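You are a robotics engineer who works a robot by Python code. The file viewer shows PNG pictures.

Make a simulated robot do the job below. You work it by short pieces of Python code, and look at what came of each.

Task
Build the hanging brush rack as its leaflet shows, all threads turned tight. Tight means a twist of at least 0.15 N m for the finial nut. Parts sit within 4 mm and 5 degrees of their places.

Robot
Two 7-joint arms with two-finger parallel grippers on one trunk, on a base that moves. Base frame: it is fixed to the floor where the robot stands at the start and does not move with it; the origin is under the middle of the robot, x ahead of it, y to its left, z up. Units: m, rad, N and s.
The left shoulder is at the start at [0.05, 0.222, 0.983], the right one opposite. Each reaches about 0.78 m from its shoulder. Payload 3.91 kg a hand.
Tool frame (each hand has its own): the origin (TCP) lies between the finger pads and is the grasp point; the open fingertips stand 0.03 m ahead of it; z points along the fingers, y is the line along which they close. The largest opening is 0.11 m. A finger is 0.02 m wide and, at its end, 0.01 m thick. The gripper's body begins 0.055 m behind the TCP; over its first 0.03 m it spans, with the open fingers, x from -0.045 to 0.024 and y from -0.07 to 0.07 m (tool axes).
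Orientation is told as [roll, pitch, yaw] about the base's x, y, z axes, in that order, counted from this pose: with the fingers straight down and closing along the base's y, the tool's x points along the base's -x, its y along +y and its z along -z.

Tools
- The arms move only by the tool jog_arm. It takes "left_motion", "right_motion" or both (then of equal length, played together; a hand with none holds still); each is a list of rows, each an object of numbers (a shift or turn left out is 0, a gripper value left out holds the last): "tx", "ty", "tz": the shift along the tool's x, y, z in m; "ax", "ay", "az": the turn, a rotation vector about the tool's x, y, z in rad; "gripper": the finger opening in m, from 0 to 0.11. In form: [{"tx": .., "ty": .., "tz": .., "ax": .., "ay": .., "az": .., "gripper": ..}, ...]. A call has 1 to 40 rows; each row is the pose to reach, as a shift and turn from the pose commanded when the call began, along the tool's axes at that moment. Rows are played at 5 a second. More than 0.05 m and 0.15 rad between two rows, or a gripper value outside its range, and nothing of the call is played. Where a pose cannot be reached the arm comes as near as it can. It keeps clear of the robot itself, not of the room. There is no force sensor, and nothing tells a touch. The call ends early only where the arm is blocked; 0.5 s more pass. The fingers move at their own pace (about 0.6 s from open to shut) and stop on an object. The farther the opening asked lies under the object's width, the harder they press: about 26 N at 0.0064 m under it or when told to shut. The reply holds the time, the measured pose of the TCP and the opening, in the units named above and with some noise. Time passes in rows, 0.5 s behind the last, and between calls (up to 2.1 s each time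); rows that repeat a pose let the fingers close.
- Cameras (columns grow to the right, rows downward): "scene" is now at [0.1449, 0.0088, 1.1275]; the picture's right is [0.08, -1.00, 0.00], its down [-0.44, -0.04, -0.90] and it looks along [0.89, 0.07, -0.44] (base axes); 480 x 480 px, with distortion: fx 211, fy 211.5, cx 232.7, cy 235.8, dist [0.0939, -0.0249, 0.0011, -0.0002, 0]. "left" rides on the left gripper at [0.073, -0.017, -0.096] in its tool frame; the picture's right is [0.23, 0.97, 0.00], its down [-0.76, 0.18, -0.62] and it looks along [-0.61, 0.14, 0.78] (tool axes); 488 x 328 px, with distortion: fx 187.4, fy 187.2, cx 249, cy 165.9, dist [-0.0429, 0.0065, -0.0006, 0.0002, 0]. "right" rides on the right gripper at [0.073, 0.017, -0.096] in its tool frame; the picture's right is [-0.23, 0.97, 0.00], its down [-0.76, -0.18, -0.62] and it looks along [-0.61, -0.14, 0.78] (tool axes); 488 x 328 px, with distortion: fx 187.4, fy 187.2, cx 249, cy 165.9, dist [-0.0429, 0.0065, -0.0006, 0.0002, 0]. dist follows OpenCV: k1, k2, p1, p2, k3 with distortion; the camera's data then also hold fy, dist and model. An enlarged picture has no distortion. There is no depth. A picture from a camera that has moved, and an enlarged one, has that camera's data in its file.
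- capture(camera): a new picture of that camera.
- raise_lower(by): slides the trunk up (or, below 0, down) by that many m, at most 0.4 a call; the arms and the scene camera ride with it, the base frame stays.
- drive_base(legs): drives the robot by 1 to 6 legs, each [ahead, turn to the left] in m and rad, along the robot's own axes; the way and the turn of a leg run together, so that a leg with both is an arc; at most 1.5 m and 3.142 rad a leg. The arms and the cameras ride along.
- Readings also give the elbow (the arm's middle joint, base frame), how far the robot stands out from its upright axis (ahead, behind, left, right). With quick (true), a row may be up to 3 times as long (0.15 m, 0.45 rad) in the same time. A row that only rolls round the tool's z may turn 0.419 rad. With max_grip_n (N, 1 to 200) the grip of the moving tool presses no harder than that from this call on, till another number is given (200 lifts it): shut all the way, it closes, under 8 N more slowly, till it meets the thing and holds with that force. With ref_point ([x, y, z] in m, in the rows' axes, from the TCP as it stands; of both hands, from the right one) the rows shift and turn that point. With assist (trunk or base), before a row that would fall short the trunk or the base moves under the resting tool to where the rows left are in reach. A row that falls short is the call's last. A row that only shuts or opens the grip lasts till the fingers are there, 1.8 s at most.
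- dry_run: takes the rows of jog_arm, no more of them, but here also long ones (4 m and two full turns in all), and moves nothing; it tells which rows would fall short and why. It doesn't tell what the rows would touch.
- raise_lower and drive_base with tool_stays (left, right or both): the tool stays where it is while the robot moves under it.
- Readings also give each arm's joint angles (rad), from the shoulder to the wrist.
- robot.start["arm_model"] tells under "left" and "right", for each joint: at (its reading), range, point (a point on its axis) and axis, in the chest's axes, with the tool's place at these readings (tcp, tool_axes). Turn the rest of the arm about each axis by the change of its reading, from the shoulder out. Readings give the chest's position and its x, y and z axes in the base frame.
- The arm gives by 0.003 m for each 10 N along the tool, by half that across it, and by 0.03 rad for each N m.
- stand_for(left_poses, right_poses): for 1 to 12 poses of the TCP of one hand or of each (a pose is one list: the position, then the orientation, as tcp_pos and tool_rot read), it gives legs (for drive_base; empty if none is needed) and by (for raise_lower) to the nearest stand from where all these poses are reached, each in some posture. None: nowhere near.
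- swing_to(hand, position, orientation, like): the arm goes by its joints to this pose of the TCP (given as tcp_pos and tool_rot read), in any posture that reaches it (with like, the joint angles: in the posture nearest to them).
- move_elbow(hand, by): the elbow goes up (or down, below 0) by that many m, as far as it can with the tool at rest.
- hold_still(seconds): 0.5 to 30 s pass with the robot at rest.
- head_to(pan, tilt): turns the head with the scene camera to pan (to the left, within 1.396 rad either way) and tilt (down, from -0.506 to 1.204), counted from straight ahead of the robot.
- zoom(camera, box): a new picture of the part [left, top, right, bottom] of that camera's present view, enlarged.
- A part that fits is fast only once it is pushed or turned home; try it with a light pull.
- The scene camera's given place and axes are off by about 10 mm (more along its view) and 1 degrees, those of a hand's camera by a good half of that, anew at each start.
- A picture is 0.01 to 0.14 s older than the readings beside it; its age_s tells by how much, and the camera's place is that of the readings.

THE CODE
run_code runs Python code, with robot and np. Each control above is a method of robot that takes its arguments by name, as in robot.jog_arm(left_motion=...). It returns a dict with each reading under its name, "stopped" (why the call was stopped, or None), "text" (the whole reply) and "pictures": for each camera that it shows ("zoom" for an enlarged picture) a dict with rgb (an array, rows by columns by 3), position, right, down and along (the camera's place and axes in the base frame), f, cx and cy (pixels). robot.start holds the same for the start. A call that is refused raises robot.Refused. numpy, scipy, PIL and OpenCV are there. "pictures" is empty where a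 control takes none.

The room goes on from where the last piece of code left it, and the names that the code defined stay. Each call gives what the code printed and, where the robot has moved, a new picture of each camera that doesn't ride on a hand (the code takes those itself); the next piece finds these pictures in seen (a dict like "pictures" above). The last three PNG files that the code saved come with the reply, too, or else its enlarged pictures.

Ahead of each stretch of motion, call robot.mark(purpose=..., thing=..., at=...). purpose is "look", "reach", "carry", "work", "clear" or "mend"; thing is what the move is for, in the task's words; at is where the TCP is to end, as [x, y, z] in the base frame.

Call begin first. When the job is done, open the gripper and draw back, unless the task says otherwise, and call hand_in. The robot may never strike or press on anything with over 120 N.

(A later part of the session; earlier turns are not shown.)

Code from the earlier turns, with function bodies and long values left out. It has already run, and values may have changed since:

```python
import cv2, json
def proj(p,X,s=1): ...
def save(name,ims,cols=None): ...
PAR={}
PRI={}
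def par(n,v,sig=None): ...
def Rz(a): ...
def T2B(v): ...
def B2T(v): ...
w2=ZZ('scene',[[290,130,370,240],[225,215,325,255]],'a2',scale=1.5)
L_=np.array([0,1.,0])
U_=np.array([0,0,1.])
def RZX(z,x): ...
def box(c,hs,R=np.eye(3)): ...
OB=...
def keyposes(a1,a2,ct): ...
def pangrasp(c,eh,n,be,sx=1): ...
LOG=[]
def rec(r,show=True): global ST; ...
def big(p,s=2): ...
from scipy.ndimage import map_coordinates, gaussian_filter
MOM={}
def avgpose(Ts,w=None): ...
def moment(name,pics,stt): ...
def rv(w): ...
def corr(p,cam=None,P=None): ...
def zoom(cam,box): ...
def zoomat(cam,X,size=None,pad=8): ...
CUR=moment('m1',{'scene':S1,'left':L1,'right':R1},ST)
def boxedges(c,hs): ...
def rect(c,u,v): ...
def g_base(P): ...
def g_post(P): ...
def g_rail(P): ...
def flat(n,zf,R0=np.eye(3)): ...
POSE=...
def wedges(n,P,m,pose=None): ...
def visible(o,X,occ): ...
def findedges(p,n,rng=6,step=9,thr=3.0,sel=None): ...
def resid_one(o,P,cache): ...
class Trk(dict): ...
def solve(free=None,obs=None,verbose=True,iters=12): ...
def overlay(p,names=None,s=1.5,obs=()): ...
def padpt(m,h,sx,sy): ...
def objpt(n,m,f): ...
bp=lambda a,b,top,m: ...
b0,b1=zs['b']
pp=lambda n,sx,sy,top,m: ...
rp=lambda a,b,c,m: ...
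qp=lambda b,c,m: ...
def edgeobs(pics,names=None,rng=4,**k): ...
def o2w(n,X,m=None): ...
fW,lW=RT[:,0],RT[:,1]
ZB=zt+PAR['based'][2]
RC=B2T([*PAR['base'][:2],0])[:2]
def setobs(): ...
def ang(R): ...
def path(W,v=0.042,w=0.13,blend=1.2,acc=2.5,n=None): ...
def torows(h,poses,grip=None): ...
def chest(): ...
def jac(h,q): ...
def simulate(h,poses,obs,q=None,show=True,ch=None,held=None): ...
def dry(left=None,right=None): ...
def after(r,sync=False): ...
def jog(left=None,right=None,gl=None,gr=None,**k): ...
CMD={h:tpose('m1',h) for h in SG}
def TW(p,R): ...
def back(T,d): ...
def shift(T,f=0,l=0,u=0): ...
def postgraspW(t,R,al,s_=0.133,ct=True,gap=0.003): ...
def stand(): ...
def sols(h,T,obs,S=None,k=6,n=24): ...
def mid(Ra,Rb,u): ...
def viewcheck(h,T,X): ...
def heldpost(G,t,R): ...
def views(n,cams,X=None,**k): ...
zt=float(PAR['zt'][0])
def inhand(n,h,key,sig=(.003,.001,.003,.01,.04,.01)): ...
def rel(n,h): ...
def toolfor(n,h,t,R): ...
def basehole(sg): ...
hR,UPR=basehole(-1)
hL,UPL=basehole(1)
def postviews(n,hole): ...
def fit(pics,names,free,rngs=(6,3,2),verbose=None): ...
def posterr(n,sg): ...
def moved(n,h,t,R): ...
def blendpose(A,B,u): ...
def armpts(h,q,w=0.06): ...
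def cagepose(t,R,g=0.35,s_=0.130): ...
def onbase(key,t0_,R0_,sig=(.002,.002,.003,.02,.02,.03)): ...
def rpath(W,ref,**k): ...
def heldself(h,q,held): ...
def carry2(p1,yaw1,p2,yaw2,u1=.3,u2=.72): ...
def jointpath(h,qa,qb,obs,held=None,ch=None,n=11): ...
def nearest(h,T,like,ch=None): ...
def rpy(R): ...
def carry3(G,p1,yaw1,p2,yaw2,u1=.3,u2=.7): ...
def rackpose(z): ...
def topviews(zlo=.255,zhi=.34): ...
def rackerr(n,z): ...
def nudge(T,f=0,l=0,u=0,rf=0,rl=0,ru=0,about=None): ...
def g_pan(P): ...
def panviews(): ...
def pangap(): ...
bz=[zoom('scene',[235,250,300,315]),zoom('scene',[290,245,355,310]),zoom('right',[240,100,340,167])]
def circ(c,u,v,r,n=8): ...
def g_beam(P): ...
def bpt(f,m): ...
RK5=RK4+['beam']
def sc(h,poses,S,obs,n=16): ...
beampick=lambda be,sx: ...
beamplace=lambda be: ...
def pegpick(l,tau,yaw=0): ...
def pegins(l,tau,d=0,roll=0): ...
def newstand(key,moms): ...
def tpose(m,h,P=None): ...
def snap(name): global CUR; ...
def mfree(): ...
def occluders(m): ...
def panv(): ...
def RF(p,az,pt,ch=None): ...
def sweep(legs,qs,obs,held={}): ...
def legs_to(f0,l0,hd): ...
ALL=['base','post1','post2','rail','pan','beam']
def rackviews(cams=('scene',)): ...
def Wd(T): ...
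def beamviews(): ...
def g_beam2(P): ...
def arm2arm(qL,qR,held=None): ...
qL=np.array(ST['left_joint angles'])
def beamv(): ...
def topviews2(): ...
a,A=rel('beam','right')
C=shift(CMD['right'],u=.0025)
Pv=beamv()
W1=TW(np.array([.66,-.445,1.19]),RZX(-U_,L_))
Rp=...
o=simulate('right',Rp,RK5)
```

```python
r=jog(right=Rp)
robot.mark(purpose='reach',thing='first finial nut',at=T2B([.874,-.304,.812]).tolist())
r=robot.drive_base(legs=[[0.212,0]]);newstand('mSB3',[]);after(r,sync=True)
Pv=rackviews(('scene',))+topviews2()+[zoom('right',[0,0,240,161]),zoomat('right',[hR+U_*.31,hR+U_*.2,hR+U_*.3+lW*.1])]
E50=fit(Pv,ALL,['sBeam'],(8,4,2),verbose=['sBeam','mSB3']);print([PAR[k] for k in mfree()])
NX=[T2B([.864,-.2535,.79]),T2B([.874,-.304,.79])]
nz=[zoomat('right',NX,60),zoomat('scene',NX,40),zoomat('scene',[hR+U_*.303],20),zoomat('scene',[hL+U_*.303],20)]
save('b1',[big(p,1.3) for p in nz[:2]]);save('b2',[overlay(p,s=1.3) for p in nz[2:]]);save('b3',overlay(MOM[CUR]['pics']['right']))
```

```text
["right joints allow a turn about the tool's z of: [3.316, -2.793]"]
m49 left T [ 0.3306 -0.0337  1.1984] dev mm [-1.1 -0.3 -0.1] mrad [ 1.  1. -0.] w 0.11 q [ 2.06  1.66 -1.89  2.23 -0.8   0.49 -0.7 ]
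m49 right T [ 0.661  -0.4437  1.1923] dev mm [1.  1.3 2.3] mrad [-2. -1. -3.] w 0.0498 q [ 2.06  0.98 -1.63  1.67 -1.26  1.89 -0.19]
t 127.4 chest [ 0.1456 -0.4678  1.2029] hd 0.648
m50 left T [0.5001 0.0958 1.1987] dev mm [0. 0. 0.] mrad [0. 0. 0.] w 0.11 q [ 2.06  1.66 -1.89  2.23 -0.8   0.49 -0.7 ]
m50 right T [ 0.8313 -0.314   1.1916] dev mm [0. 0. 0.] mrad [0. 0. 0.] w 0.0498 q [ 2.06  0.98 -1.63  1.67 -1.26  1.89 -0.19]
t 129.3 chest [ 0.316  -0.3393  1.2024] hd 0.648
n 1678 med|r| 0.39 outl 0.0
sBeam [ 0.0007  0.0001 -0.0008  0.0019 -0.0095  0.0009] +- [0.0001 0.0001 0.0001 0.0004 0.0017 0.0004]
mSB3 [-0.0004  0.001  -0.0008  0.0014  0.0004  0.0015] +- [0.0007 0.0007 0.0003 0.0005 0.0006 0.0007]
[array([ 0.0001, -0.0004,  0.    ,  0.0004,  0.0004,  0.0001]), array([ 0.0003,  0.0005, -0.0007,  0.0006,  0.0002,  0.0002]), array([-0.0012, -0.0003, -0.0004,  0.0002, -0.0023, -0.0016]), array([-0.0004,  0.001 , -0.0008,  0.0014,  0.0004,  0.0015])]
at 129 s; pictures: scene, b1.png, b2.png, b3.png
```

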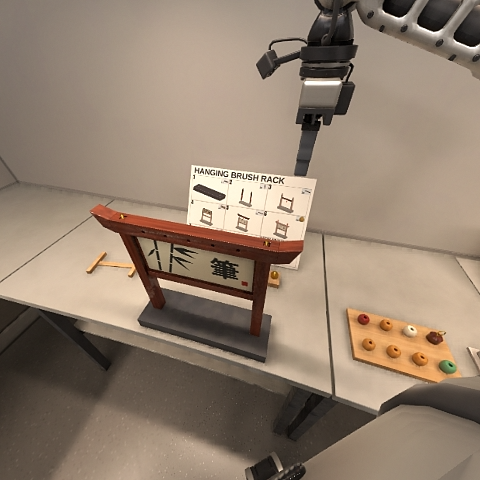

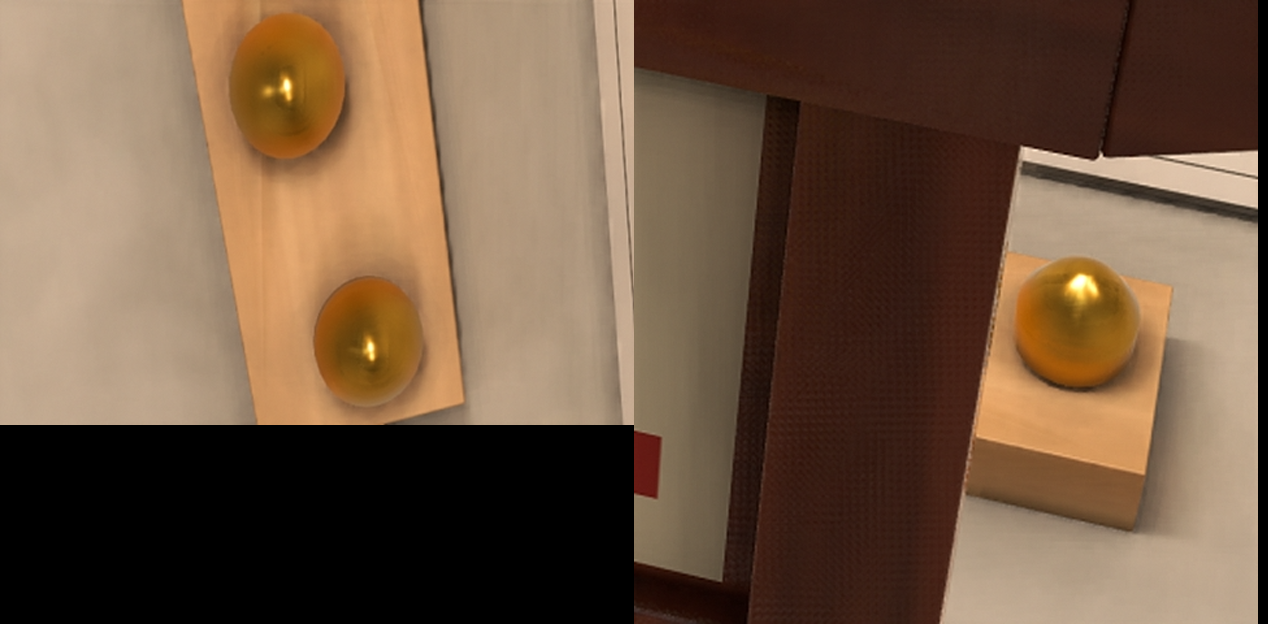

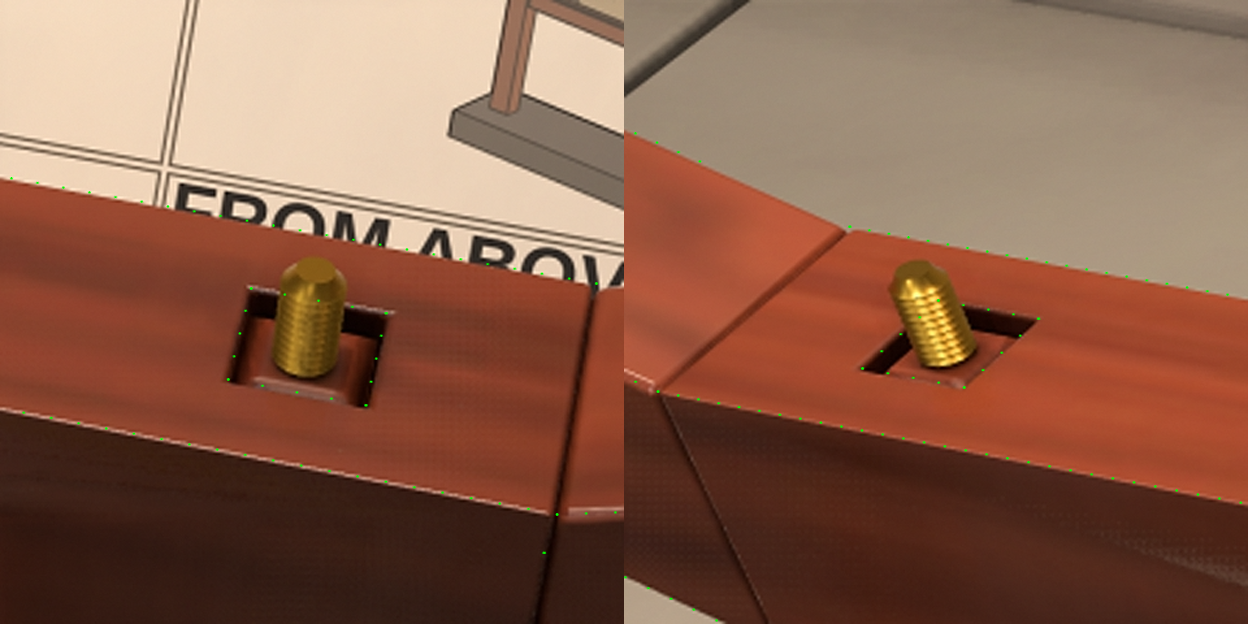

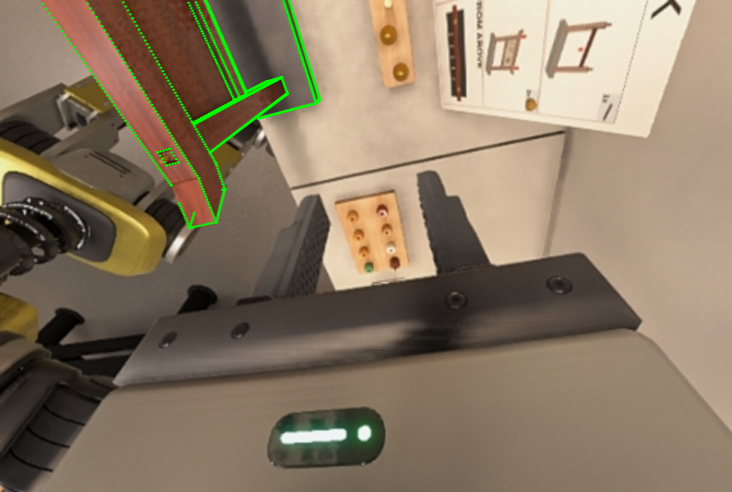

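```python
from scipy.spatial import ConvexHull, Delaunay
AN=np.arange(32)*2*np.pi/32;CS=np.stack([np.cos(AN),np.sin(AN)],1)
def lathe(prof): return np.concatenate([np.c_[r*CS,np.full(32,z)] for r,z in prof])
HULL={};HPOSE={}
def hpts(n,P,m,pose=None):
    t,R=(pose or HPOSE[n])(P,m);return [X@R.T+t for X in HULL[n](P)]
def search(p,uv,nr,rng,thr=3.0):
    if 'sm' not in p: p['sm']=gaussian_filter(p['rgb'].astype(np.float32),(0.7,0.7,0))
    tg=np.array([nr[1],-nr[0]]);ss=np.arange(-rng-1,rng+1.01,0.5);tt=np.arange(-2,2.1,1)
    Q=uv+ss[:,None,None]*nr+tt[None,:,None]*tg
    v=np.stack([map_coordinates(p['sm'][...,c_],[Q[...,1],Q[...,0]],order=1,mode='nearest').mean(1) for c_ in range(3)],1)
    g=np.linalg.norm(v[2:]-v[:-2],axis=1);s2=ss[1:-1];pk=np.where((g[1:-1]>g[:-2])&(g[1:-1]>=g[2:])&(g[1:-1]>thr))[0]+1
    if not len(pk): return None
    b=pk[np.argmax(np.sqrt(g[pk])*np.exp(-0.5*(s2[pk]/(0.8*rng))**2))];lo,hi=max(b-2,0),min(b+3,len(g));ww=np.maximum(g[lo:hi]-0.6*g[b],0)
    return uv+nr*(ww*s2[lo:hi]).sum()/ww.sum()
def outline(p,n,step=7):
    c=corr(p);parts=hpts(n,PAR,p['m']);H,W=p['rgb'].shape[:2];occ=occluders(p['m']);out=[];off=0
    if min(((X-c['position'])@c['along']).min() for X in parts)<0.02: return []
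    UV=[proj(c,X) for X in parts];HS=[ConvexHull(u) for u in UV]
    for i,(X,uv,hs) in enumerate(zip(parts,UV,HS)):
        v=hs.vertices;v2=np.roll(v,-1);ln=np.linalg.norm(uv[v2]-uv[v],axis=1);cum=np.r_[0,np.cumsum(ln)]
        for s_ in np.arange(0,cum[-1],max(step,cum[-1]/60)):
            k=min(np.searchsorted(cum,s_,'right')-1,len(v)-1);t=(s_-cum[k])/ln[k];u=uv[v[k]]*(1-t)+uv[v2[k]]*t;d=(uv[v2[k]]-uv[v[k]])/ln[k]
            if not(4<u[0]<W-5 and 4<u[1]<H-5): continue
            if any((h2.equations[:,:2]@u+h2.equations[:,2]).max()<1.5 for j,h2 in enumerate(HS) if j!=i): continue
            if not visible(c['position'],(X[v[k]]*(1-t)+X[v2[k]]*t)[None],occ)[0]: continue
            out.append((off+v[k],off+v2[k],t,u,np.array([d[1],-d[0]])))
        off+=len(X)
    return out
def findhull(p,n,rng):
    rows=[(a,b,t,search(p,u,nr,rng),nr) for a,b,t,u,nr in outline(p,n)];rows=[x for x in rows if x[3] is not None]
    if len(rows)<4: return None
    a,b,t,uv,nr=map(np.array,zip(*rows))
    return dict(tag=n,p=p,hull=n,pose=HPOSE[n],a=a,b=b,t=t[:,None],uv=uv,nr=nr,sig=0.7*np.sqrt(max(len(a)/14,1)))
_res=resid_one
def resid_one(o,P,cache):
    if 'hull' not in o: return _res(o,P,cache)
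    k=id(o['p'])
    if k not in cache: cache[k]=corr(o['p'],P=P)
    X=np.concatenate(hpts(o['hull'],P,o['p']['m'],o['pose']));X=X[o['a']]*(1-o['t'])+X[o['b']]*o['t']
    return ((proj(cache[k],X)-o['uv'])*o['nr']).sum(1)
def edgeobs(pics,names=None,rng=4,**k):
    out=[]
    for p in pics:
        for n in names or POSE:
            o=findhull(p,n,rng) if n in HULL else findedges(p,n,rng,**k)
            if o and len(o['uv'])>=4: out.append(o)
    return out
_ov=overlay
def overlay(p,names=None,s=1.5):
    im=_ov(p,[n for n in(names or POSE) if n in POSE] or ['base'],s)
    for n in HPOSE:
        if names and n not in names: continue
        for a,b,t,u,nr in outline(p,n,5): cv2.circle(im,(int(((u[0]+.5)*s-.5)*16),int(((u[1]+.5)*s-.5)*16)),12,(0,255,255),-1,cv2.LINE_AA,4)
    return im
NZ=[0,.002,.005,.009,.013,.017,.021]
par('nutd',[.0115,.0128,.0134,.0135,.0127,.0105,.0065,.0262],.002);par('zh',0.7798,.001)
for i in(0,1):
    n='nut%d'%i;HULL[n]=lambda P:[lathe(list(zip(P['nutd'][:7],NZ))+[(.001,P['nutd'][7])])]
    par(n,NX[i][:2],.01);HPOSE[n]=(lambda n:lambda P,m:(np.array([*P[n],P['zh'][0]]),np.eye(3)))(n)
old=[b1,bz[1],w2[1]|{'m':'m0'}];keep=dict(POSE)
for rg in(8,4,2):
    E=edgeobs(nz[:2],['nut0','nut1'],rg)
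    for k in keep: POSE.pop(k)
    E+=edgeobs(old,['nut0','nut1'],rg);POSE.update(keep)
    solve(free=['nut0','nut1','nutd','zh'],obs=E,verbose=rg==2)
print([B2T([*PAR[n],0]) for n in('nut0','nut1')])
im=[overlay(nz[0],['nut0','nut1'],1)]
for k in keep: POSE.pop(k)
POSE['base']=keep['base'];im+=[overlay(p,['nut0','nut1'],1) for p in old[:2]];POSE.update(keep)
save('b1',im)
```

```text
n 252 med|r| 0.58 outl 0.0
nut0 [ 0.8854 -0.1737] +- [0.0001 0.0001]
nut1 [ 0.8998 -0.2232] +- [0.0001 0.0001]
nutd [0.0124 0.0124 0.0133 0.013  0.0112 0.0089 0.0052 0.0245] +- [0.0001 0.0002 0.     0.0001 0.0002 0.0002 0.0003 0.0005]
zh [0.7809] +- [0.0002]
[array([ 0.8658, -0.2542,  0.    ]), array([ 0.8755, -0.3048,  0.    ])]
at 129 s; pictures: b1.png
```

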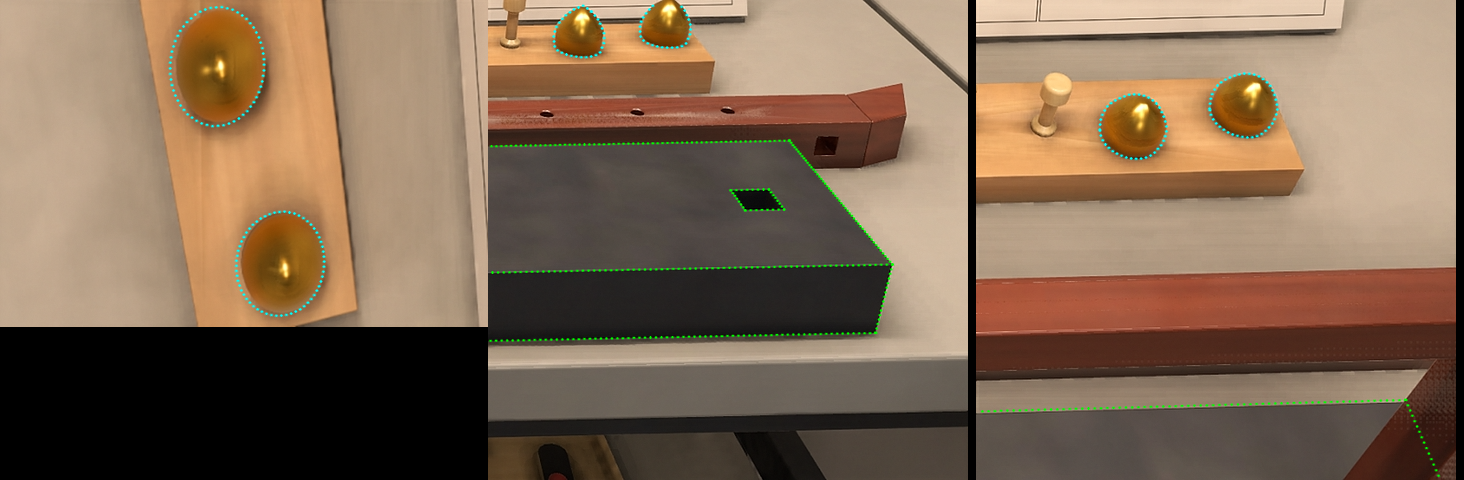

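```python
PAR['nutd'][:]=[.0122,.0128,.0131,.0130,.0113,.0089,.0052,.0247];PRI['nutd']=(PAR['nutd'].copy(),np.full(8,.0005));PRI['zh']=(np.array([.7803]),np.array([.0005]))
OB['holder']=box([.873,-.18,zt+.01],[.027,.145,.01]);OB['beam']=box([*RC,ZB+.295],[.013,.19,.026]);RKp=[k for k in RK5 if k!='table']
def nutgrasp(n,x): return Wd((np.array([*PAR[n],PAR['zh'][0]+.003+.03]),RZX(-U_,x)))
GN=nutgrasp('nut1',lW);C=CMD['right']
Rp=path([C,shift(GN,f=-.015,u=.16),shift(GN,u=.06),(*shift(GN,u=.014),.5)],v=.042)
print(len(Rp));o=simulate('right',Rp+[GN],RKp);tx=robot.dry_run(right_motion=torows('right',Rp+[GN]))['text'];print(tx)
if tx=='every row is in reach' and min(x[3] for x in o)>.02:
    r=jog(right=Rp,gr={2:0.042})
    def nutv(n): 
        X=hpts(n,PAR,CUR)[0];return [zoomat('right',X,70),zoomat('scene',X,30)]
    Pv=nutv('nut1')+[zoomat('right',hpts('nut0',PAR,CUR)[0],70)]
    fit(Pv,['nut0','nut1'],[],(8,4,2))
    def hrel(n,h):
        t,R=HPOSE[n](PAR,CUR);tp,tR=tpose(CUR,h);return tR.T@(t-tp),tR.T@R
    print(hrel('nut1','right')[0],PAR[CUR+'right'])
    save('b1',[overlay(p,['nut0','nut1'],1) for p in Pv])
```

```text
13
r 0 [ 2.04  0.99 -1.63  1.69 -1.27  1.87 -0.19]  beam 0.148 elb [ 0.76 -0.58  1.28]
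r 2 [ 1.94  1.03 -1.68  1.75 -1.35  1.74 -0.2 ]  beam 0.109 elb [ 0.77 -0.58  1.26]
r 4 [ 1.8   1.05 -1.76  1.76 -1.46  1.56 -0.22]  beam 0.096 elb [ 0.77 -0.59  1.24]
r 6 [ 1.65  1.02 -1.82  1.71 -1.55  1.39 -0.24]  leaflet 0.104 elb [ 0.77 -0.58  1.21]
r 8 [ 1.51  0.96 -1.87  1.6  -1.62  1.22 -0.27]  leaflet 0.068 elb [ 0.78 -0.56  1.19]
r 10 [ 1.41  0.91 -1.9   1.49 -1.64  1.11 -0.3 ]  leaflet 0.044 elb [ 0.78 -0.55  1.16]
r 12 [ 1.38  0.89 -1.91  1.46 -1.65  1.08 -0.31]  leaflet 0.037 elb [ 0.78 -0.54  1.16]
r 13 [ 1.35  0.87 -1.91  1.43 -1.65  1.05 -0.31]  leaflet 0.032 elb [ 0.78 -0.54  1.15]
every row is in reach
["right joints allow a turn about the tool's z of: [3.316, -2.618]"]
m51 left T [0.5004 0.0961 1.1989] dev mm [0.3 0.3 0.2] mrad [-1.  1.  1.] w 0.11 q [ 2.05  1.66 -1.89  2.23 -0.8   0.49 -0.7 ]
m51 right T [ 0.8765 -0.3051  0.8293] dev mm [0.8 0.3 0.6] mrad [ 1. -1.  1.] w 0.0419 q [ 1.36  0.88 -1.89  1.45 -1.66  1.08 -0.31]
t 132.2 chest [ 0.3169 -0.3392  1.2037] hd 0.648
[-0.0005 -0.001   0.0487] [-0.0002 -0.0001  0.      0.0001  0.      0.0001]
at 132 s; pictures: scene, b1.png
```

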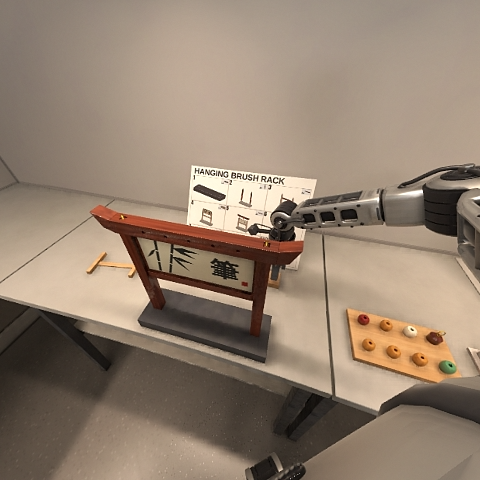

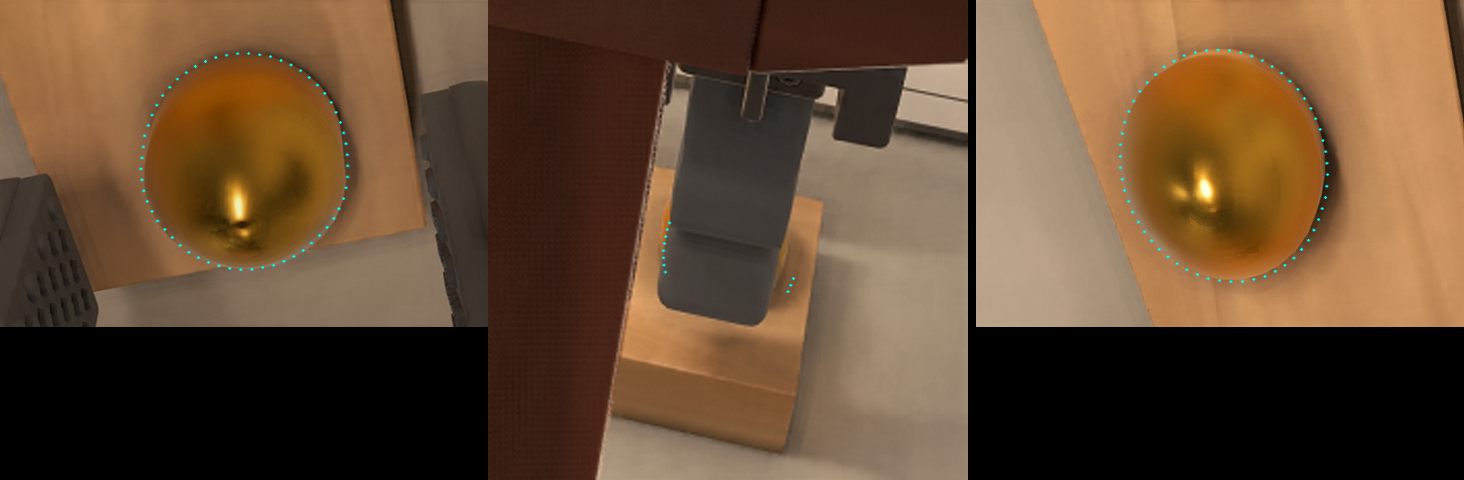

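```python
G=shift(CMD['right'],f=-.0007,l=-.0004,u=-.0153)
Rp=path([CMD['right'],G],v=.008,acc=1)
r=jog(right=Rp)
Pv=nutv('nut1')[:1]+[zoomat('right',hpts('nut0',PAR,CUR)[0],70)]
fit(Pv,['nut0','nut1'],[],(6,3,2));e=hrel('nut1','right')[0];print(e,PAR[CUR+'right'])
if abs(e[0])<0.0006 and abs(e[2]-.033)<.001:
    r=jog(right=[CMD['right']],gr=0.0)
    Pv=nutv('nut1')
save('b1',[overlay(p,['nut0','nut1'],1) for p in Pv])
```

```text
["right joints allow a turn about the tool's z of: [3.316, -2.618]"]
m52 left T [0.5004 0.096  1.199 ] dev mm [0.3 0.2 0.2] mrad [-0.  0.  0.] w 0.11 q [ 2.05  1.66 -1.89  2.23 -0.8   0.49 -0.71]
m52 right T [ 0.8772 -0.3049  0.8139] dev mm [2.2 0.9 0.4] mrad [ 2. -1.  2.] w 0.0419 q [ 1.33  0.87 -1.89  1.42 -1.66  1.05 -0.32]
t 133.2 chest [ 0.3169 -0.3393  1.2037] hd 0.648
[-0.0002 -0.0012  0.0334] [-0.      0.0001  0.0001 -0.     -0.0001 -0.0004]
["right joints allow a turn about the tool's z of: [3.316, -2.618]"]
m53 left T [0.5004 0.096  1.199 ] dev mm [0.3 0.2 0.3] mrad [-0.  0.  0.] w 0.11 q [ 2.05  1.66 -1.89  2.23 -0.8   0.49 -0.71]
m53 right T [ 0.877  -0.3051  0.8142] dev mm [2.  0.8 0.8] mrad [ 2. -1.  2.] w 0.0239 q [ 1.33  0.87 -1.89  1.42 -1.66  1.05 -0.32]
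t 133.8 chest [ 0.3168 -0.3393  1.2037] hd 0.648
at 134 s; pictures: scene, b1.png
```

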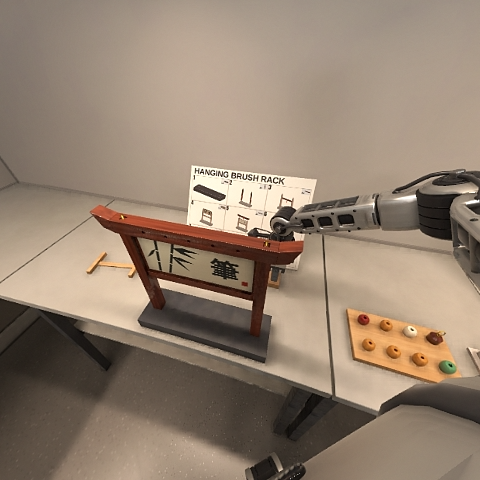

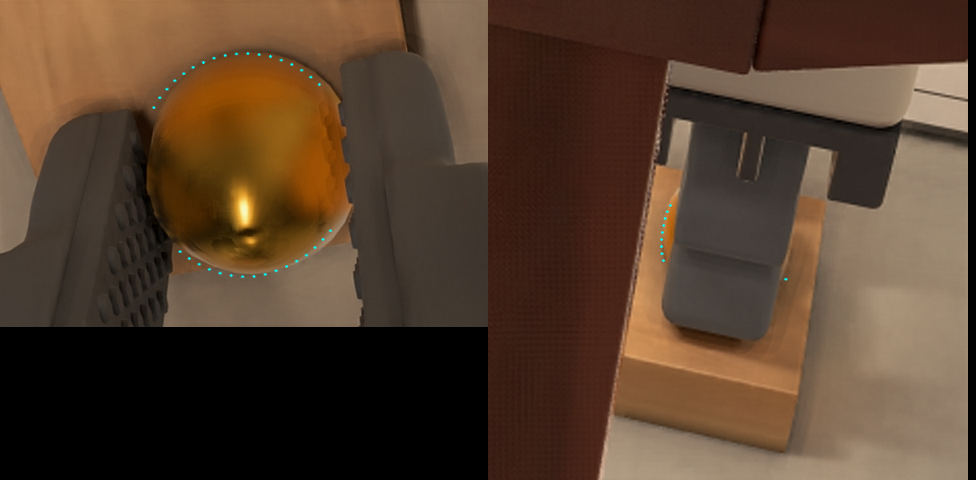

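```python
def hin(n,h,key,t0_,sig=(.001,.0004,.001,.02,.03,1e-4),R0_=np.diag([1.,-1,-1])):
    par(key,np.zeros(6),sig);t0_=np.array(t0_,float)
    def fn(P,m):
        tp,tR=tpose(m,h,P);e=P[key];return tp+tR@(t0_+e[:3]),tR@rv(e[3:])@R0_
    HPOSE[n]=fn
hin('nut1','right','hn1',[-.0002,0,.0337])
def stud(sg):
    t,R=POSE['beam'](PAR,CUR);return t+R@np.array([0,sg*.135,0.03])
def nutcarry(sg,q7=-2.8,hover=.014):
    C=CMD['right'];S=Wd((stud(sg)+U_*(hover+.0335),RZX(-U_,lW)));sT=B2T(S[0]);cT=B2T(C[0])
    def mk(a):
        Ru=lambda u:S[1]@Rz(a*u)
        return path([C,(*shift(C,u=.03),.5),(T2B([cT[0]-.015,cT[1],1.0]),Ru(.3)),(T2B([.81,cT[1]*.7+sT[1]*.3,1.165]),Ru(.62)),(S[0]+T2B([.01,0,.035]),Ru(.95)),(S[0],Ru(1),.5)],w=.143)
    a=-2.0
    for k in range(3): o=simulate('right',mk(a),RKp,show=False);a+=q7-o[-1][0][6]
    return mk(a)
Cp=nutcarry(-1);print(len(Cp));o=simulate('right',Cp,RKp);dry(right=Cp);print('arm-arm',min(arm2arm(qL,x[0]) for x in o))
print([B2T(p).round(3).tolist() for p,R in Cp[-12:]],B2T(Cp[-1][1][:,0]))
```

```text
28
r 0 [ 1.34  0.88 -1.89  1.44 -1.67  1.06 -0.31]  leaflet 0.034 elb [ 0.78 -0.54  1.15]
r 5 [ 1.54  0.99 -1.85  1.64 -1.61  1.27 -0.72]  leaflet 0.077 elb [ 0.78 -0.57  1.19]
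r 10 [ 1.76  1.04 -1.75  1.77 -1.48  1.53 -1.36]  beam 0.07 elb [ 0.77 -0.58  1.23]
r 15 [ 1.94  1.   -1.62  1.8  -1.31  1.78 -1.95]  beam 0.117 elb [ 0.77 -0.58  1.27]
r 20 [ 1.98  0.96 -1.52  1.96 -1.19  1.83 -2.41]  beam 0.111 elb [ 0.77 -0.57  1.28]
r 25 [ 1.93  0.91 -1.45  2.15 -1.16  1.77 -2.76]  beam 0.092 elb [ 0.77 -0.55  1.28]
r 27 [ 1.9   0.91 -1.46  2.18 -1.19  1.75 -2.8 ]  beam 0.081 elb [ 0.77 -0.55  1.27]
dry: every row is in reach
arm-arm 0.301326134894573
[[0.805, -0.298, 1.156], [0.792, -0.296, 1.164], [0.778, -0.294, 1.167], [0.762, -0.292, 1.169], [0.747, -0.29, 1.17], [0.731, -0.287, 1.172], [0.717, -0.285, 1.172], [0.704, -0.284, 1.17], [0.694, -0.283, 1.162], [0.687, -0.282, 1.151], [0.684, -0.282, 1.143], [0.683, -0.282, 1.14]] [ 0.0543 -0.9985 -0.0004]
at 134 s; pictures: scene
```

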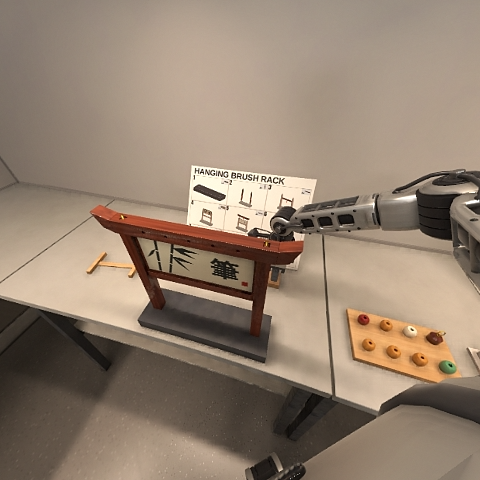

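```python
robot.mark(purpose='carry',thing='first finial nut',at=Cp[-1][0].tolist())
r=jog(right=Cp)
par('studd',[.0025,.0078,.0013],[.0002,.002,.0005])
for nm,sg in(('studR',-1),('studL',1)):
    par(nm,[0,0],.0006);HULL[nm]=lambda P:[lathe([(P['studd'][0],.001),(P['studd'][0],P['studd'][1]-.0015),(P['studd'][2],P['studd'][1])])]
    HPOSE[nm]=(lambda nm,sg:lambda P,m:(lambda t,R:(t+R@np.array([P[nm][0],sg*.135+P[nm][1],.03]),R))(*POSE['beam'](P,m)))(nm,sg)
def studviews(sg):
    s_=stud(sg);X=[s_+U_*.03,s_-U_*.01]
    return [zoomat('scene',X,45),zoomat('left',X,50),zoomat('right',[s_+U_*.02],110),zoomat('scene',[s_,s_-lW*sg*.12-U_*.06]),zoomat('left',[s_,s_-lW*sg*.12-U_*.06]),zoomat('right',[s_,s_-lW*sg*.08,s_+lW*sg*.05],200)]
def nuterr(n,sg):
    t,R=HPOSE[n](PAR,CUR);s_=HPOSE['studR' if sg<0 else 'studL'](PAR,CUR)[0]
    print('nut-stud mm',(B2T(t-s_)*1e3).round(2),'tilt mrad',(B2T(R[:,2])[:2]*1e3).round(0),'in hand',(hrel(n,'right')[0]*1e3).round(2));return t-s_
Pv=studviews(-1)
E=fit(Pv,['beam','pan','post1','nut1','studR'],['hn1','studR','studd','nutd'],(6,3,2));nuterr('nut1',-1);print([PAR[k] for k in mfree()])
save('b1',[overlay(p,s=1) for p in Pv[:3]])
```

```text
["right joints allow a turn about the tool's z of: [6.109, -0.175]"]
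m54 left T [0.5003 0.0958 1.199 ] dev mm [ 0.2 -0.   0.3] mrad [-0.  0. -0.] w 0.11 q [ 2.06  1.66 -1.89  2.23 -0.81  0.49 -0.7 ]
m54 right T [ 0.6817 -0.2801  1.1417] dev mm [-1.6  1.8  1.6] mrad [-2.  1.  2.] w 0.0239 q [ 1.9   0.9  -1.45  2.17 -1.18  1.76 -2.8 ]
t 139.8 chest [ 0.3162 -0.3394  1.202 ] hd 0.648
n 711 med|r| 0.45 outl 0.0
hn1 [ 0.0004 -0.0001  0.001   0.0123  0.008   0.    ] +- [0.0001 0.0001 0.0002 0.0094 0.0122 0.0001]
studR [ 0.0006 -0.0014] +- [0.0001 0.0001]
studd [0.0023 0.0062 0.0019] +- [0.0001 0.0001 0.0001]
nutd [0.0117 0.0126 0.0131 0.0125 0.0119 0.0093 0.0052 0.024 ] +- [0.0001 0.0001 0.0005 0.0001 0.0001 0.0002 0.0002 0.0002]
nut-stud mm [-1.59  1.6  14.12] tilt mrad [-12.   8.] in hand [ 0.22 -0.09 34.74]
[array([-0.    ,  0.0001, -0.0003,  0.0008,  0.0004, -0.    ]), array([ 0.0001,  0.0001,  0.0001,  0.0003, -0.0005,  0.0001]), array([-0.0002, -0.0006, -0.0005, -0.0006,  0.0002, -0.0003]), array([ 0.    ,  0.0007, -0.0003,  0.0009, -0.    ,  0.0019])]
at 140 s; pictures: scene, b1.png
```

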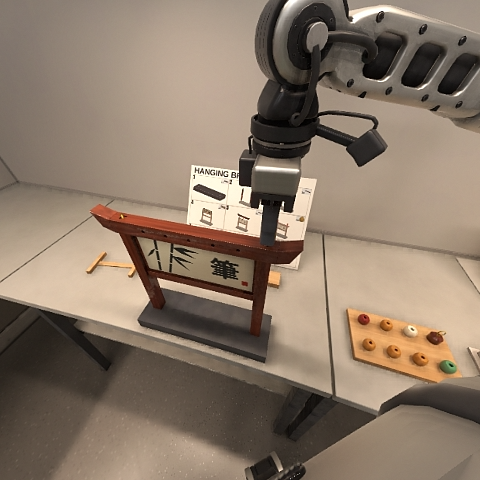

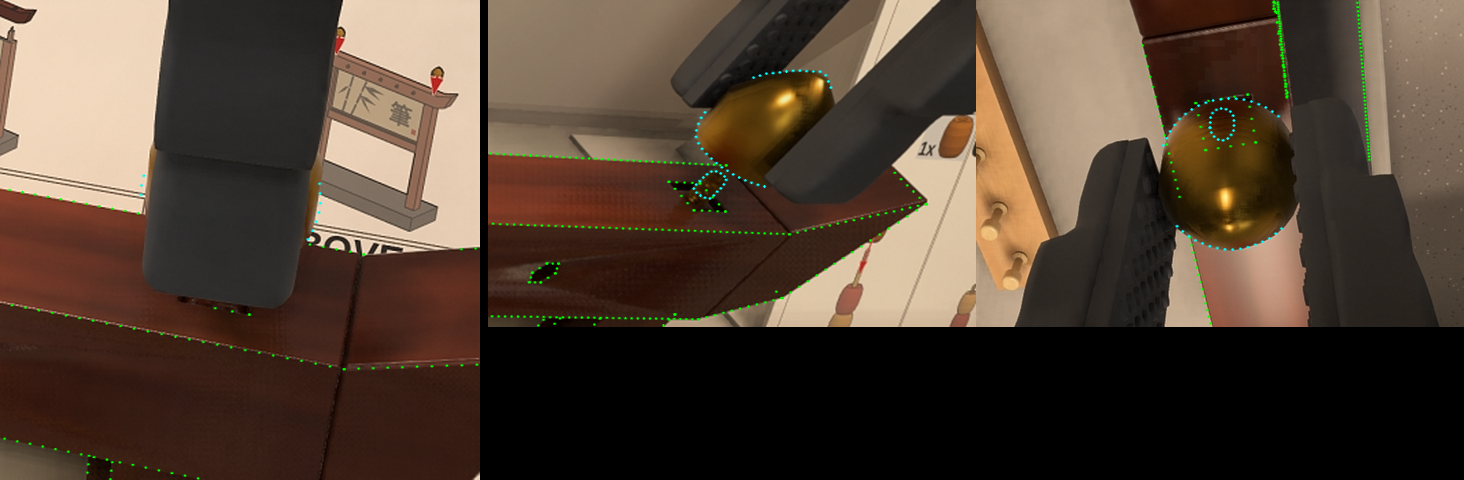

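```python
_occ2=occluders
NUTOCC=[]
def occluders(m):
    out=_occ2(m)
    if SKIP[0] not in NUTOCC:
        for n in NUTOCC:
            t,R=HPOSE[n](PAR,m)
            out+=[(t+R@np.array([0,0,.009]),np.array([.0115,.0115,.010]),R@Rz(a)) for a in(0,np.pi/4)]
    return out
SKIP=[None];_outline=outline
def outline(p,n,step=7):
    SKIP[0]=n
    try: return _outline(p,n,step)
    finally: SKIP[0]=None
PAR['studR'][:]=0;PAR['studd'][:]=[.0025,.0075,.0013]
for rg in(8,5,3):
    E=edgeobs(nz[2:],['studR','studL','beam'],rg);solve(free=['studR','studL','studd','m50scene'],obs=E,verbose=rg==3)
ims=[overlay(p,['studR','studL','beam'],1) for p in nz[2:]]
NUTOCC.append('nut1');PRI['hn1'][1][3:5]=.006
E=fit(Pv,['beam','pan','post1','nut1','studR'],['hn1','nutd'],(5,3,2));nuterr('nut1',-1);print([PAR[k] for k in mfree()])
save('b1',ims+[overlay(Pv[1],s=1)])
```

```text
n 206 med|r| 0.4 outl 0.02
studR [0.     0.0003] +- [0.0001 0.    ]
studL [-0.0007 -0.001 ] +- [0.0001 0.0001]
studd [0.0024 0.0074 0.0019] +- [0.     0.0001 0.0001]
n 689 med|r| 0.41 outl 0.0
hn1 [ 0.0008  0.0001  0.0001  0.0023 -0.0023  0.    ] +- [0.0001 0.0001 0.0002 0.0053 0.0055 0.0001]
nutd [0.0117 0.0125 0.0131 0.0122 0.0118 0.0092 0.0054 0.0241] +- [0.0001 0.0001 0.0005 0.0001 0.0001 0.0001 0.0002 0.0002]
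nut-stud mm [-0.73 -0.41 13.7 ] tilt mrad [-0. -2.] in hand [ 0.65  0.08 33.79]
[array([-0.0001, -0.    ,  0.    ,  0.0004,  0.0005,  0.0001]), array([ 0.0003,  0.0003, -0.0006,  0.0001, -0.0004, -0.0004]), array([-0.0007, -0.0009,  0.0001, -0.0001, -0.0002,  0.0002]), array([-0.0005,  0.0006, -0.0006,  0.0008,  0.0007,  0.0016])]
at 140 s; pictures: b1.png
```

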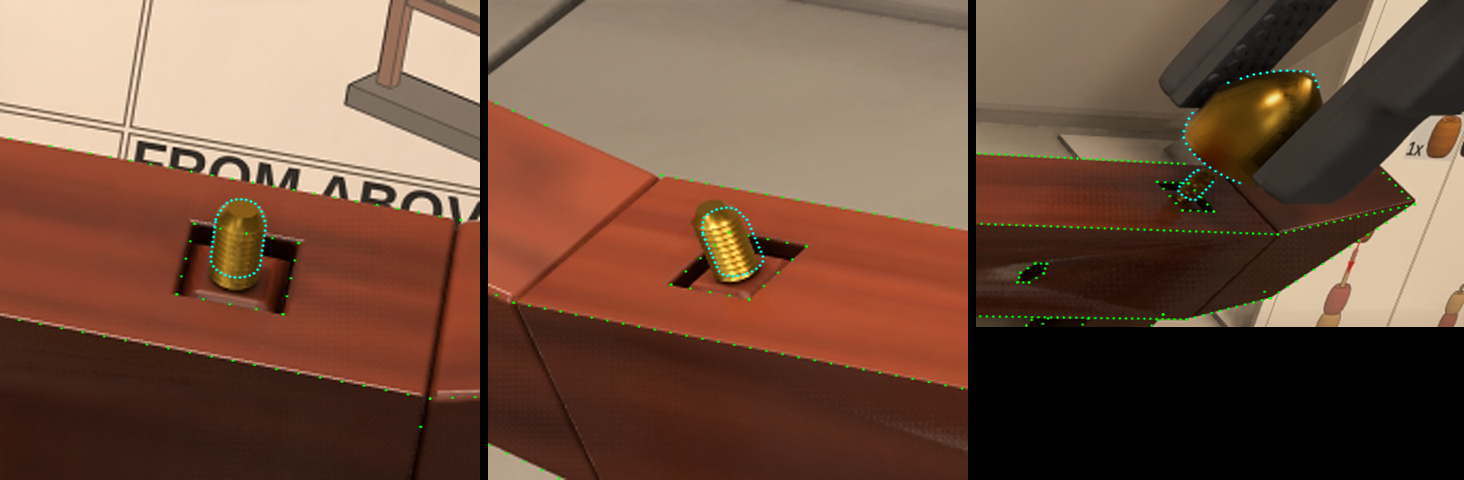

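```python
PAR['studL'][:]=0;PAR['studd'][2]=.0014;PRI['nutd']=(PAR['nutd'].copy(),np.full(8,.0002))
A=shift(CMD['right'],f=.0005,l=.0002)
r=jog(right=[shift(A,u=-u) for u in(.002,.005,.0075,.0095)])
Pv=studviews(-1);E=fit(Pv,['beam','pan','post1','nut1'],['hn1'],(5,3,2));nuterr('nut1',-1)
save('b1',[overlay(p,s=1) for p in Pv[:3]])
```

```text
["right joints allow a turn about the tool's z of: [6.109, -0.175]"]
m55 left T [0.4999 0.0961 1.1991] dev mm [-0.1  0.2  0.4] mrad [-1. -1.  0.] w 0.11 q [ 2.07  1.66 -1.89  2.23 -0.81  0.5  -0.69]
m55 right T [ 0.6842 -0.2802  1.1313] dev mm [0.4 1.5 0.7] mrad [-1.  2. -1.] w 0.0244 q [ 1.91  0.91 -1.49  2.18 -1.2   1.73 -2.81]
t 140.9 chest [ 0.3155 -0.339   1.2007] hd 0.648
n 616 med|r| 0.49 outl 0.0
hn1 [ 0.0012  0.0002 -0.0007  0.0034 -0.0043  0.    ] +- [0.0001 0.0001 0.0002 0.0055 0.0054 0.0001]
nut-stud mm [ 0.44 -0.98  3.51] tilt mrad [-1. -4.] in hand [ 1.03  0.21 32.96]
at 141 s; pictures: scene, b1.png
```

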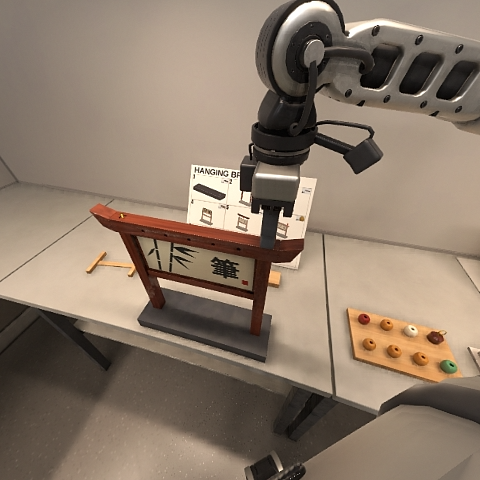

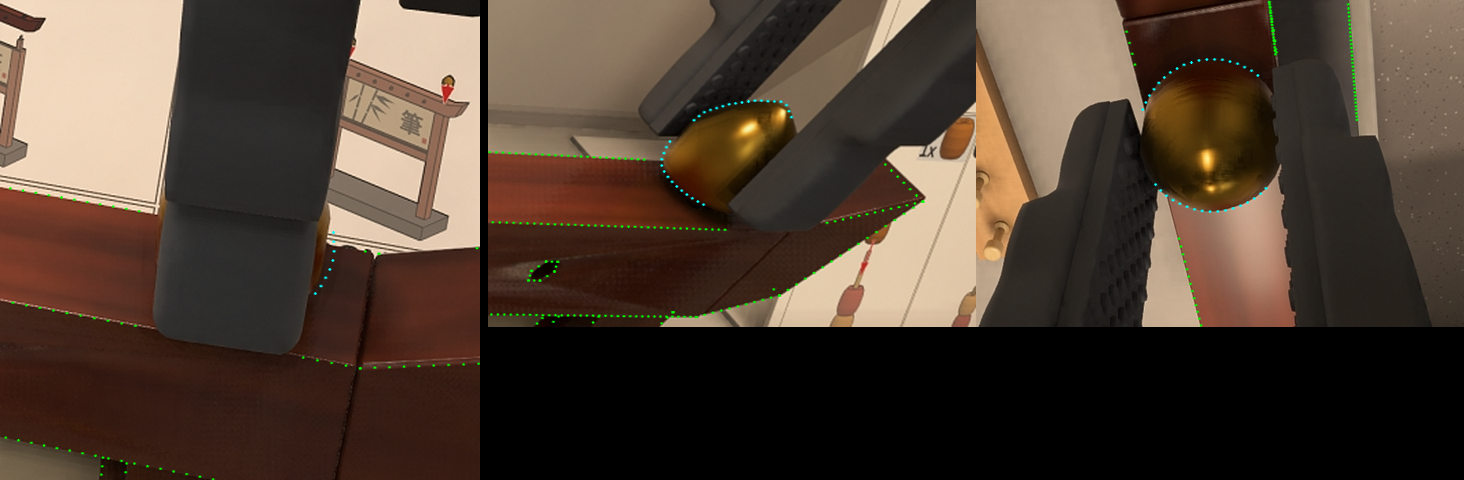

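```python
PRI['hn1']=(np.array([.0004,0,0,0,0,0]),np.array([.0002,.0001,.0005,.003,.003,1e-4]));PAR['hn1']=PRI['hn1'][0].copy()
E=fit(Pv,['beam','pan','post1','nut1'],['hn1'],(4,3,2),verbose=False);nuterr('nut1',-1);Pv55=Pv
A=CMD['right']
r=jog(right=[shift(A,u=-.001),shift(A,u=-.002)])
Pv=studviews(-1);E=fit(Pv,['beam','pan','post1','nut1'],['hn1'],(4,3,2),verbose=False);nuterr('nut1',-1)
print(ST['right_tcp_pos'],LOG[-2]['right_tcp_pos'])
save('b1',[big(Pv55[1],1.4),big(Pv[1],1.4)])
```

```text
nut-stud mm [ 0.61 -0.49  3.27] tilt mrad [ 3. -1.] in hand [ 0.56  0.02 33.79]
["right joints allow a turn about the tool's z of: [6.109, -0.175]"]
m56 left T [0.4997 0.0959 1.199 ] dev mm [-0.4  0.1  0.3] mrad [-0. -1. -0.] w 0.11 q [ 2.07  1.66 -1.89  2.23 -0.81  0.5  -0.69]
m56 right T [ 0.6845 -0.28    1.1318] dev mm [0.7 1.7 3.1] mrad [-2.  3. -0.] w 0.0242 q [ 1.91  0.91 -1.49  2.17 -1.2   1.73 -2.81]
t 141.6 chest [ 0.3153 -0.339   1.2007] hd 0.648
nut-stud mm [ 0.13 -0.65  3.67] tilt mrad [-1. -0.] in hand [ 0.6   0.11 33.83]
[0.7077, -0.2155, 1.1315] [0.7073, -0.216, 1.1315]
at 142 s; pictures: scene, b1.png
```

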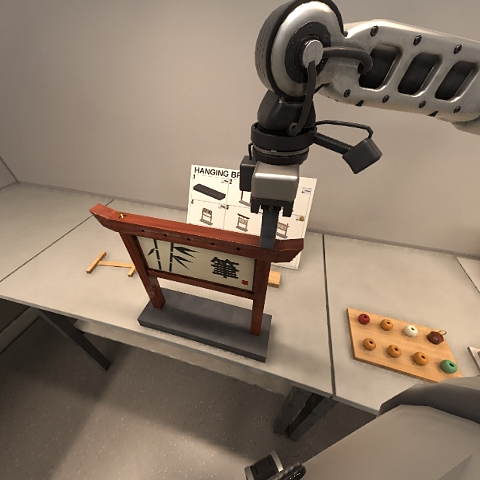

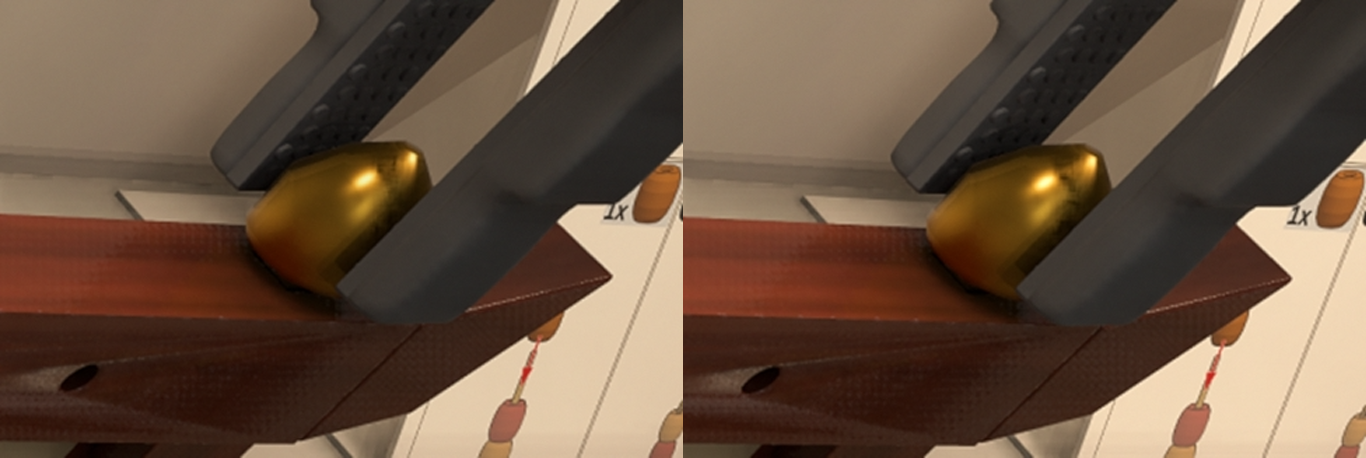

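```python
def rollrows(a,step=0.4,grip=None):
    prof=[.5]+[1]*int(np.ceil(abs(a)/step-1))+[.5];u=np.cumsum(prof)/sum(prof)
    rows=[{'az':round(float(a*x),5)} for x in u]
    if grip is not None: rows[0]['gripper']=grip
    return rows
def roll(h,a,pre=(),post=(),**k):
    rows=list(pre)+rollrows(a)+[dict(az=round(float(a),5),**p) for p in post]
    r=robot.jog_arm(**{h+'_motion':rows},**k);last=rows[-1]
    CMD[h]=(CMD[h][0]+CMD[h][1][:,2]*last.get('tz',0),CMD[h][1]@Rz(a));after(r);return r
robot.mark(purpose='work',thing='first finial nut',at=CMD['right'][0].tolist())
print(robot.dry_run(right_motion=rollrows(5.65))['text'])
r=roll('right',5.65,max_grip_n=16)
Pv=studviews(-1);E=fit(Pv,['beam','pan','post1','nut1'],['hn1'],(4,3,2),verbose=False);nuterr('nut1',-1)
print(ST['right_tcp_pos'],ST['right_joint angles'])
save('b1',[big(Pv[0],1),big(Pv[1],1.4)])
```

```text
every row is in reach
["right joints allow a turn about the tool's z of: [0.524, -5.76]"]
m57 left T [0.5001 0.0957 1.1991] dev mm [ 0.1 -0.1  0.3] mrad [-0. -1. -0.] w 0.11 q [ 2.06  1.66 -1.89  2.23 -0.81  0.49 -0.7 ]
m57 right T [ 0.6826 -0.2808  1.1298] dev mm [-1.1  0.9  1.2] mrad [-2. -3.  4.] w 0.0245 q [ 2.44  0.82 -2.11  2.18 -1.02  1.4   2.68]
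t 145.2 chest [ 0.3161 -0.34    1.2026] hd 0.648
nut-stud mm [-0.93 -0.53  3.8 ] tilt mrad [-2.  3.] in hand [ 0.59 -0.07 33.5 ]
[0.7051, -0.2167, 1.1289] [2.442, 0.824, -2.107, 2.185, -1.025, 1.398, 2.683]
at 145 s; pictures: scene, b1.png
```

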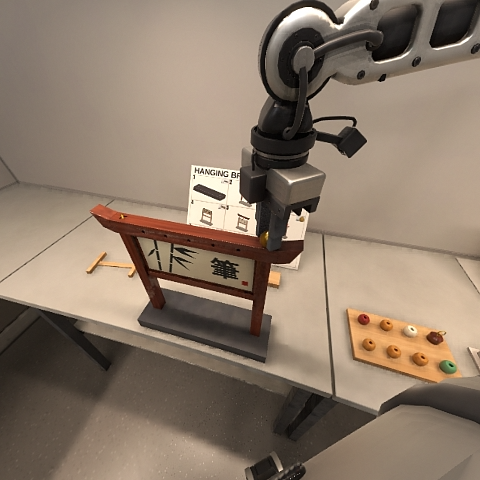

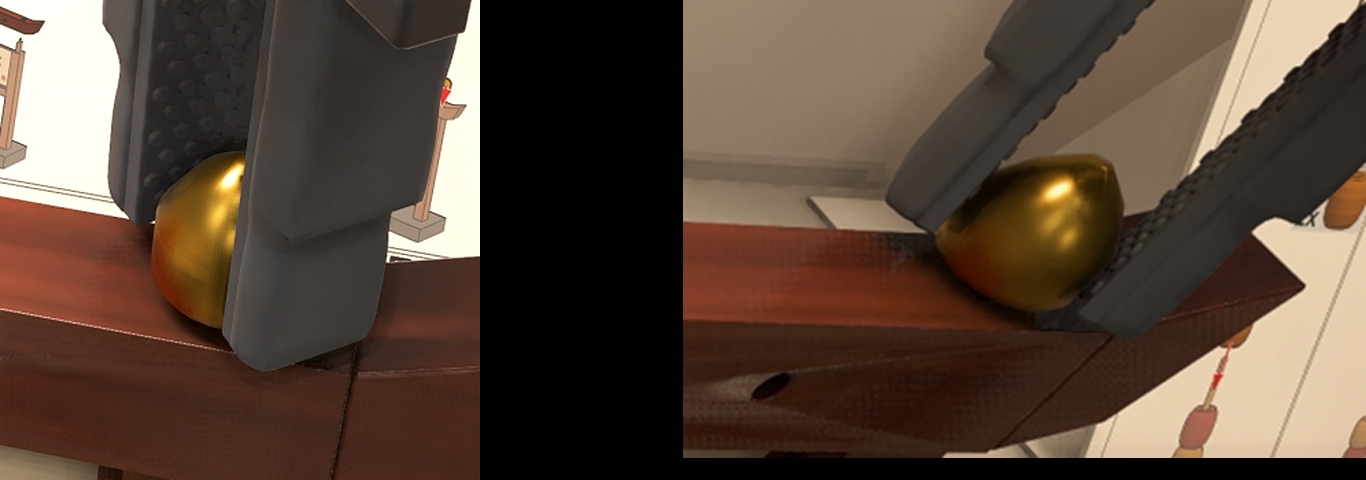

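```python
def onstud(n,sg,key,z0):
    par(key,[0,0,z0],[.0002,.0002,.005])
    HPOSE[n]=lambda P,m:(lambda t,R:(t+R@(np.array([0,sg*.135,.03])+P[key]),R))(*POSE['beam'](P,m))
def nutheight(n,sg,pics,z0,show=True):
    m=pics[0]['m'];key='z'+n+m;onstud(n,sg,key,z0)
    for c in('left','right','scene'): PRI[m+c][1][:3]=.0012
    for rg in(6,4,2):
        E=edgeobs(pics,['beam',n],rg);solve(free=[key,m+'left',m+'right',m+'scene'],obs=E,verbose=[key] if(rg==2 and show) else False)
    return PAR[key][2]
Pv57=Pv
for P_ in(Pv55,Pv57):
    for sel in([0,3],[1,4],[0,1,3,4]): nutheight('nut1',-1,[P_[i] for i in sel],.003)
    save('b1' if P_ is Pv55 else 'b2',[overlay(P_[0],['beam','nut1'],1.2),overlay(P_[1],['beam','nut1'],1.6)])
```

```text
n 133 med|r| 0.5 outl 0.02
znut1m55 [-0.      0.0002  0.0032] +- [0.0002 0.0001 0.0003]
n 194 med|r| 0.46 outl 0.0
znut1m55 [-0.0004 -0.0003  0.002 ] +- [0.0001 0.0002 0.0001]
n 334 med|r| 0.44 outl 0.01
znut1m55 [-0.0002  0.0001  0.0042] +- [0.0001 0.0001 0.0001]
n 158 med|r| 0.36 outl 0.03
znut1m57 [0.     0.     0.0035] +- [0.0002 0.0001 0.0002]
n 199 med|r| 0.39 outl 0.01
znut1m57 [-0.0002 -0.0001  0.0034] +- [0.0001 0.0002 0.0001]
n 357 med|r| 0.38 outl 0.01
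znut1m57 [-0.0002  0.      0.0035] +- [0.0001 0.0001 0.0001]
at 145 s; pictures: b1.png, b2.png
```

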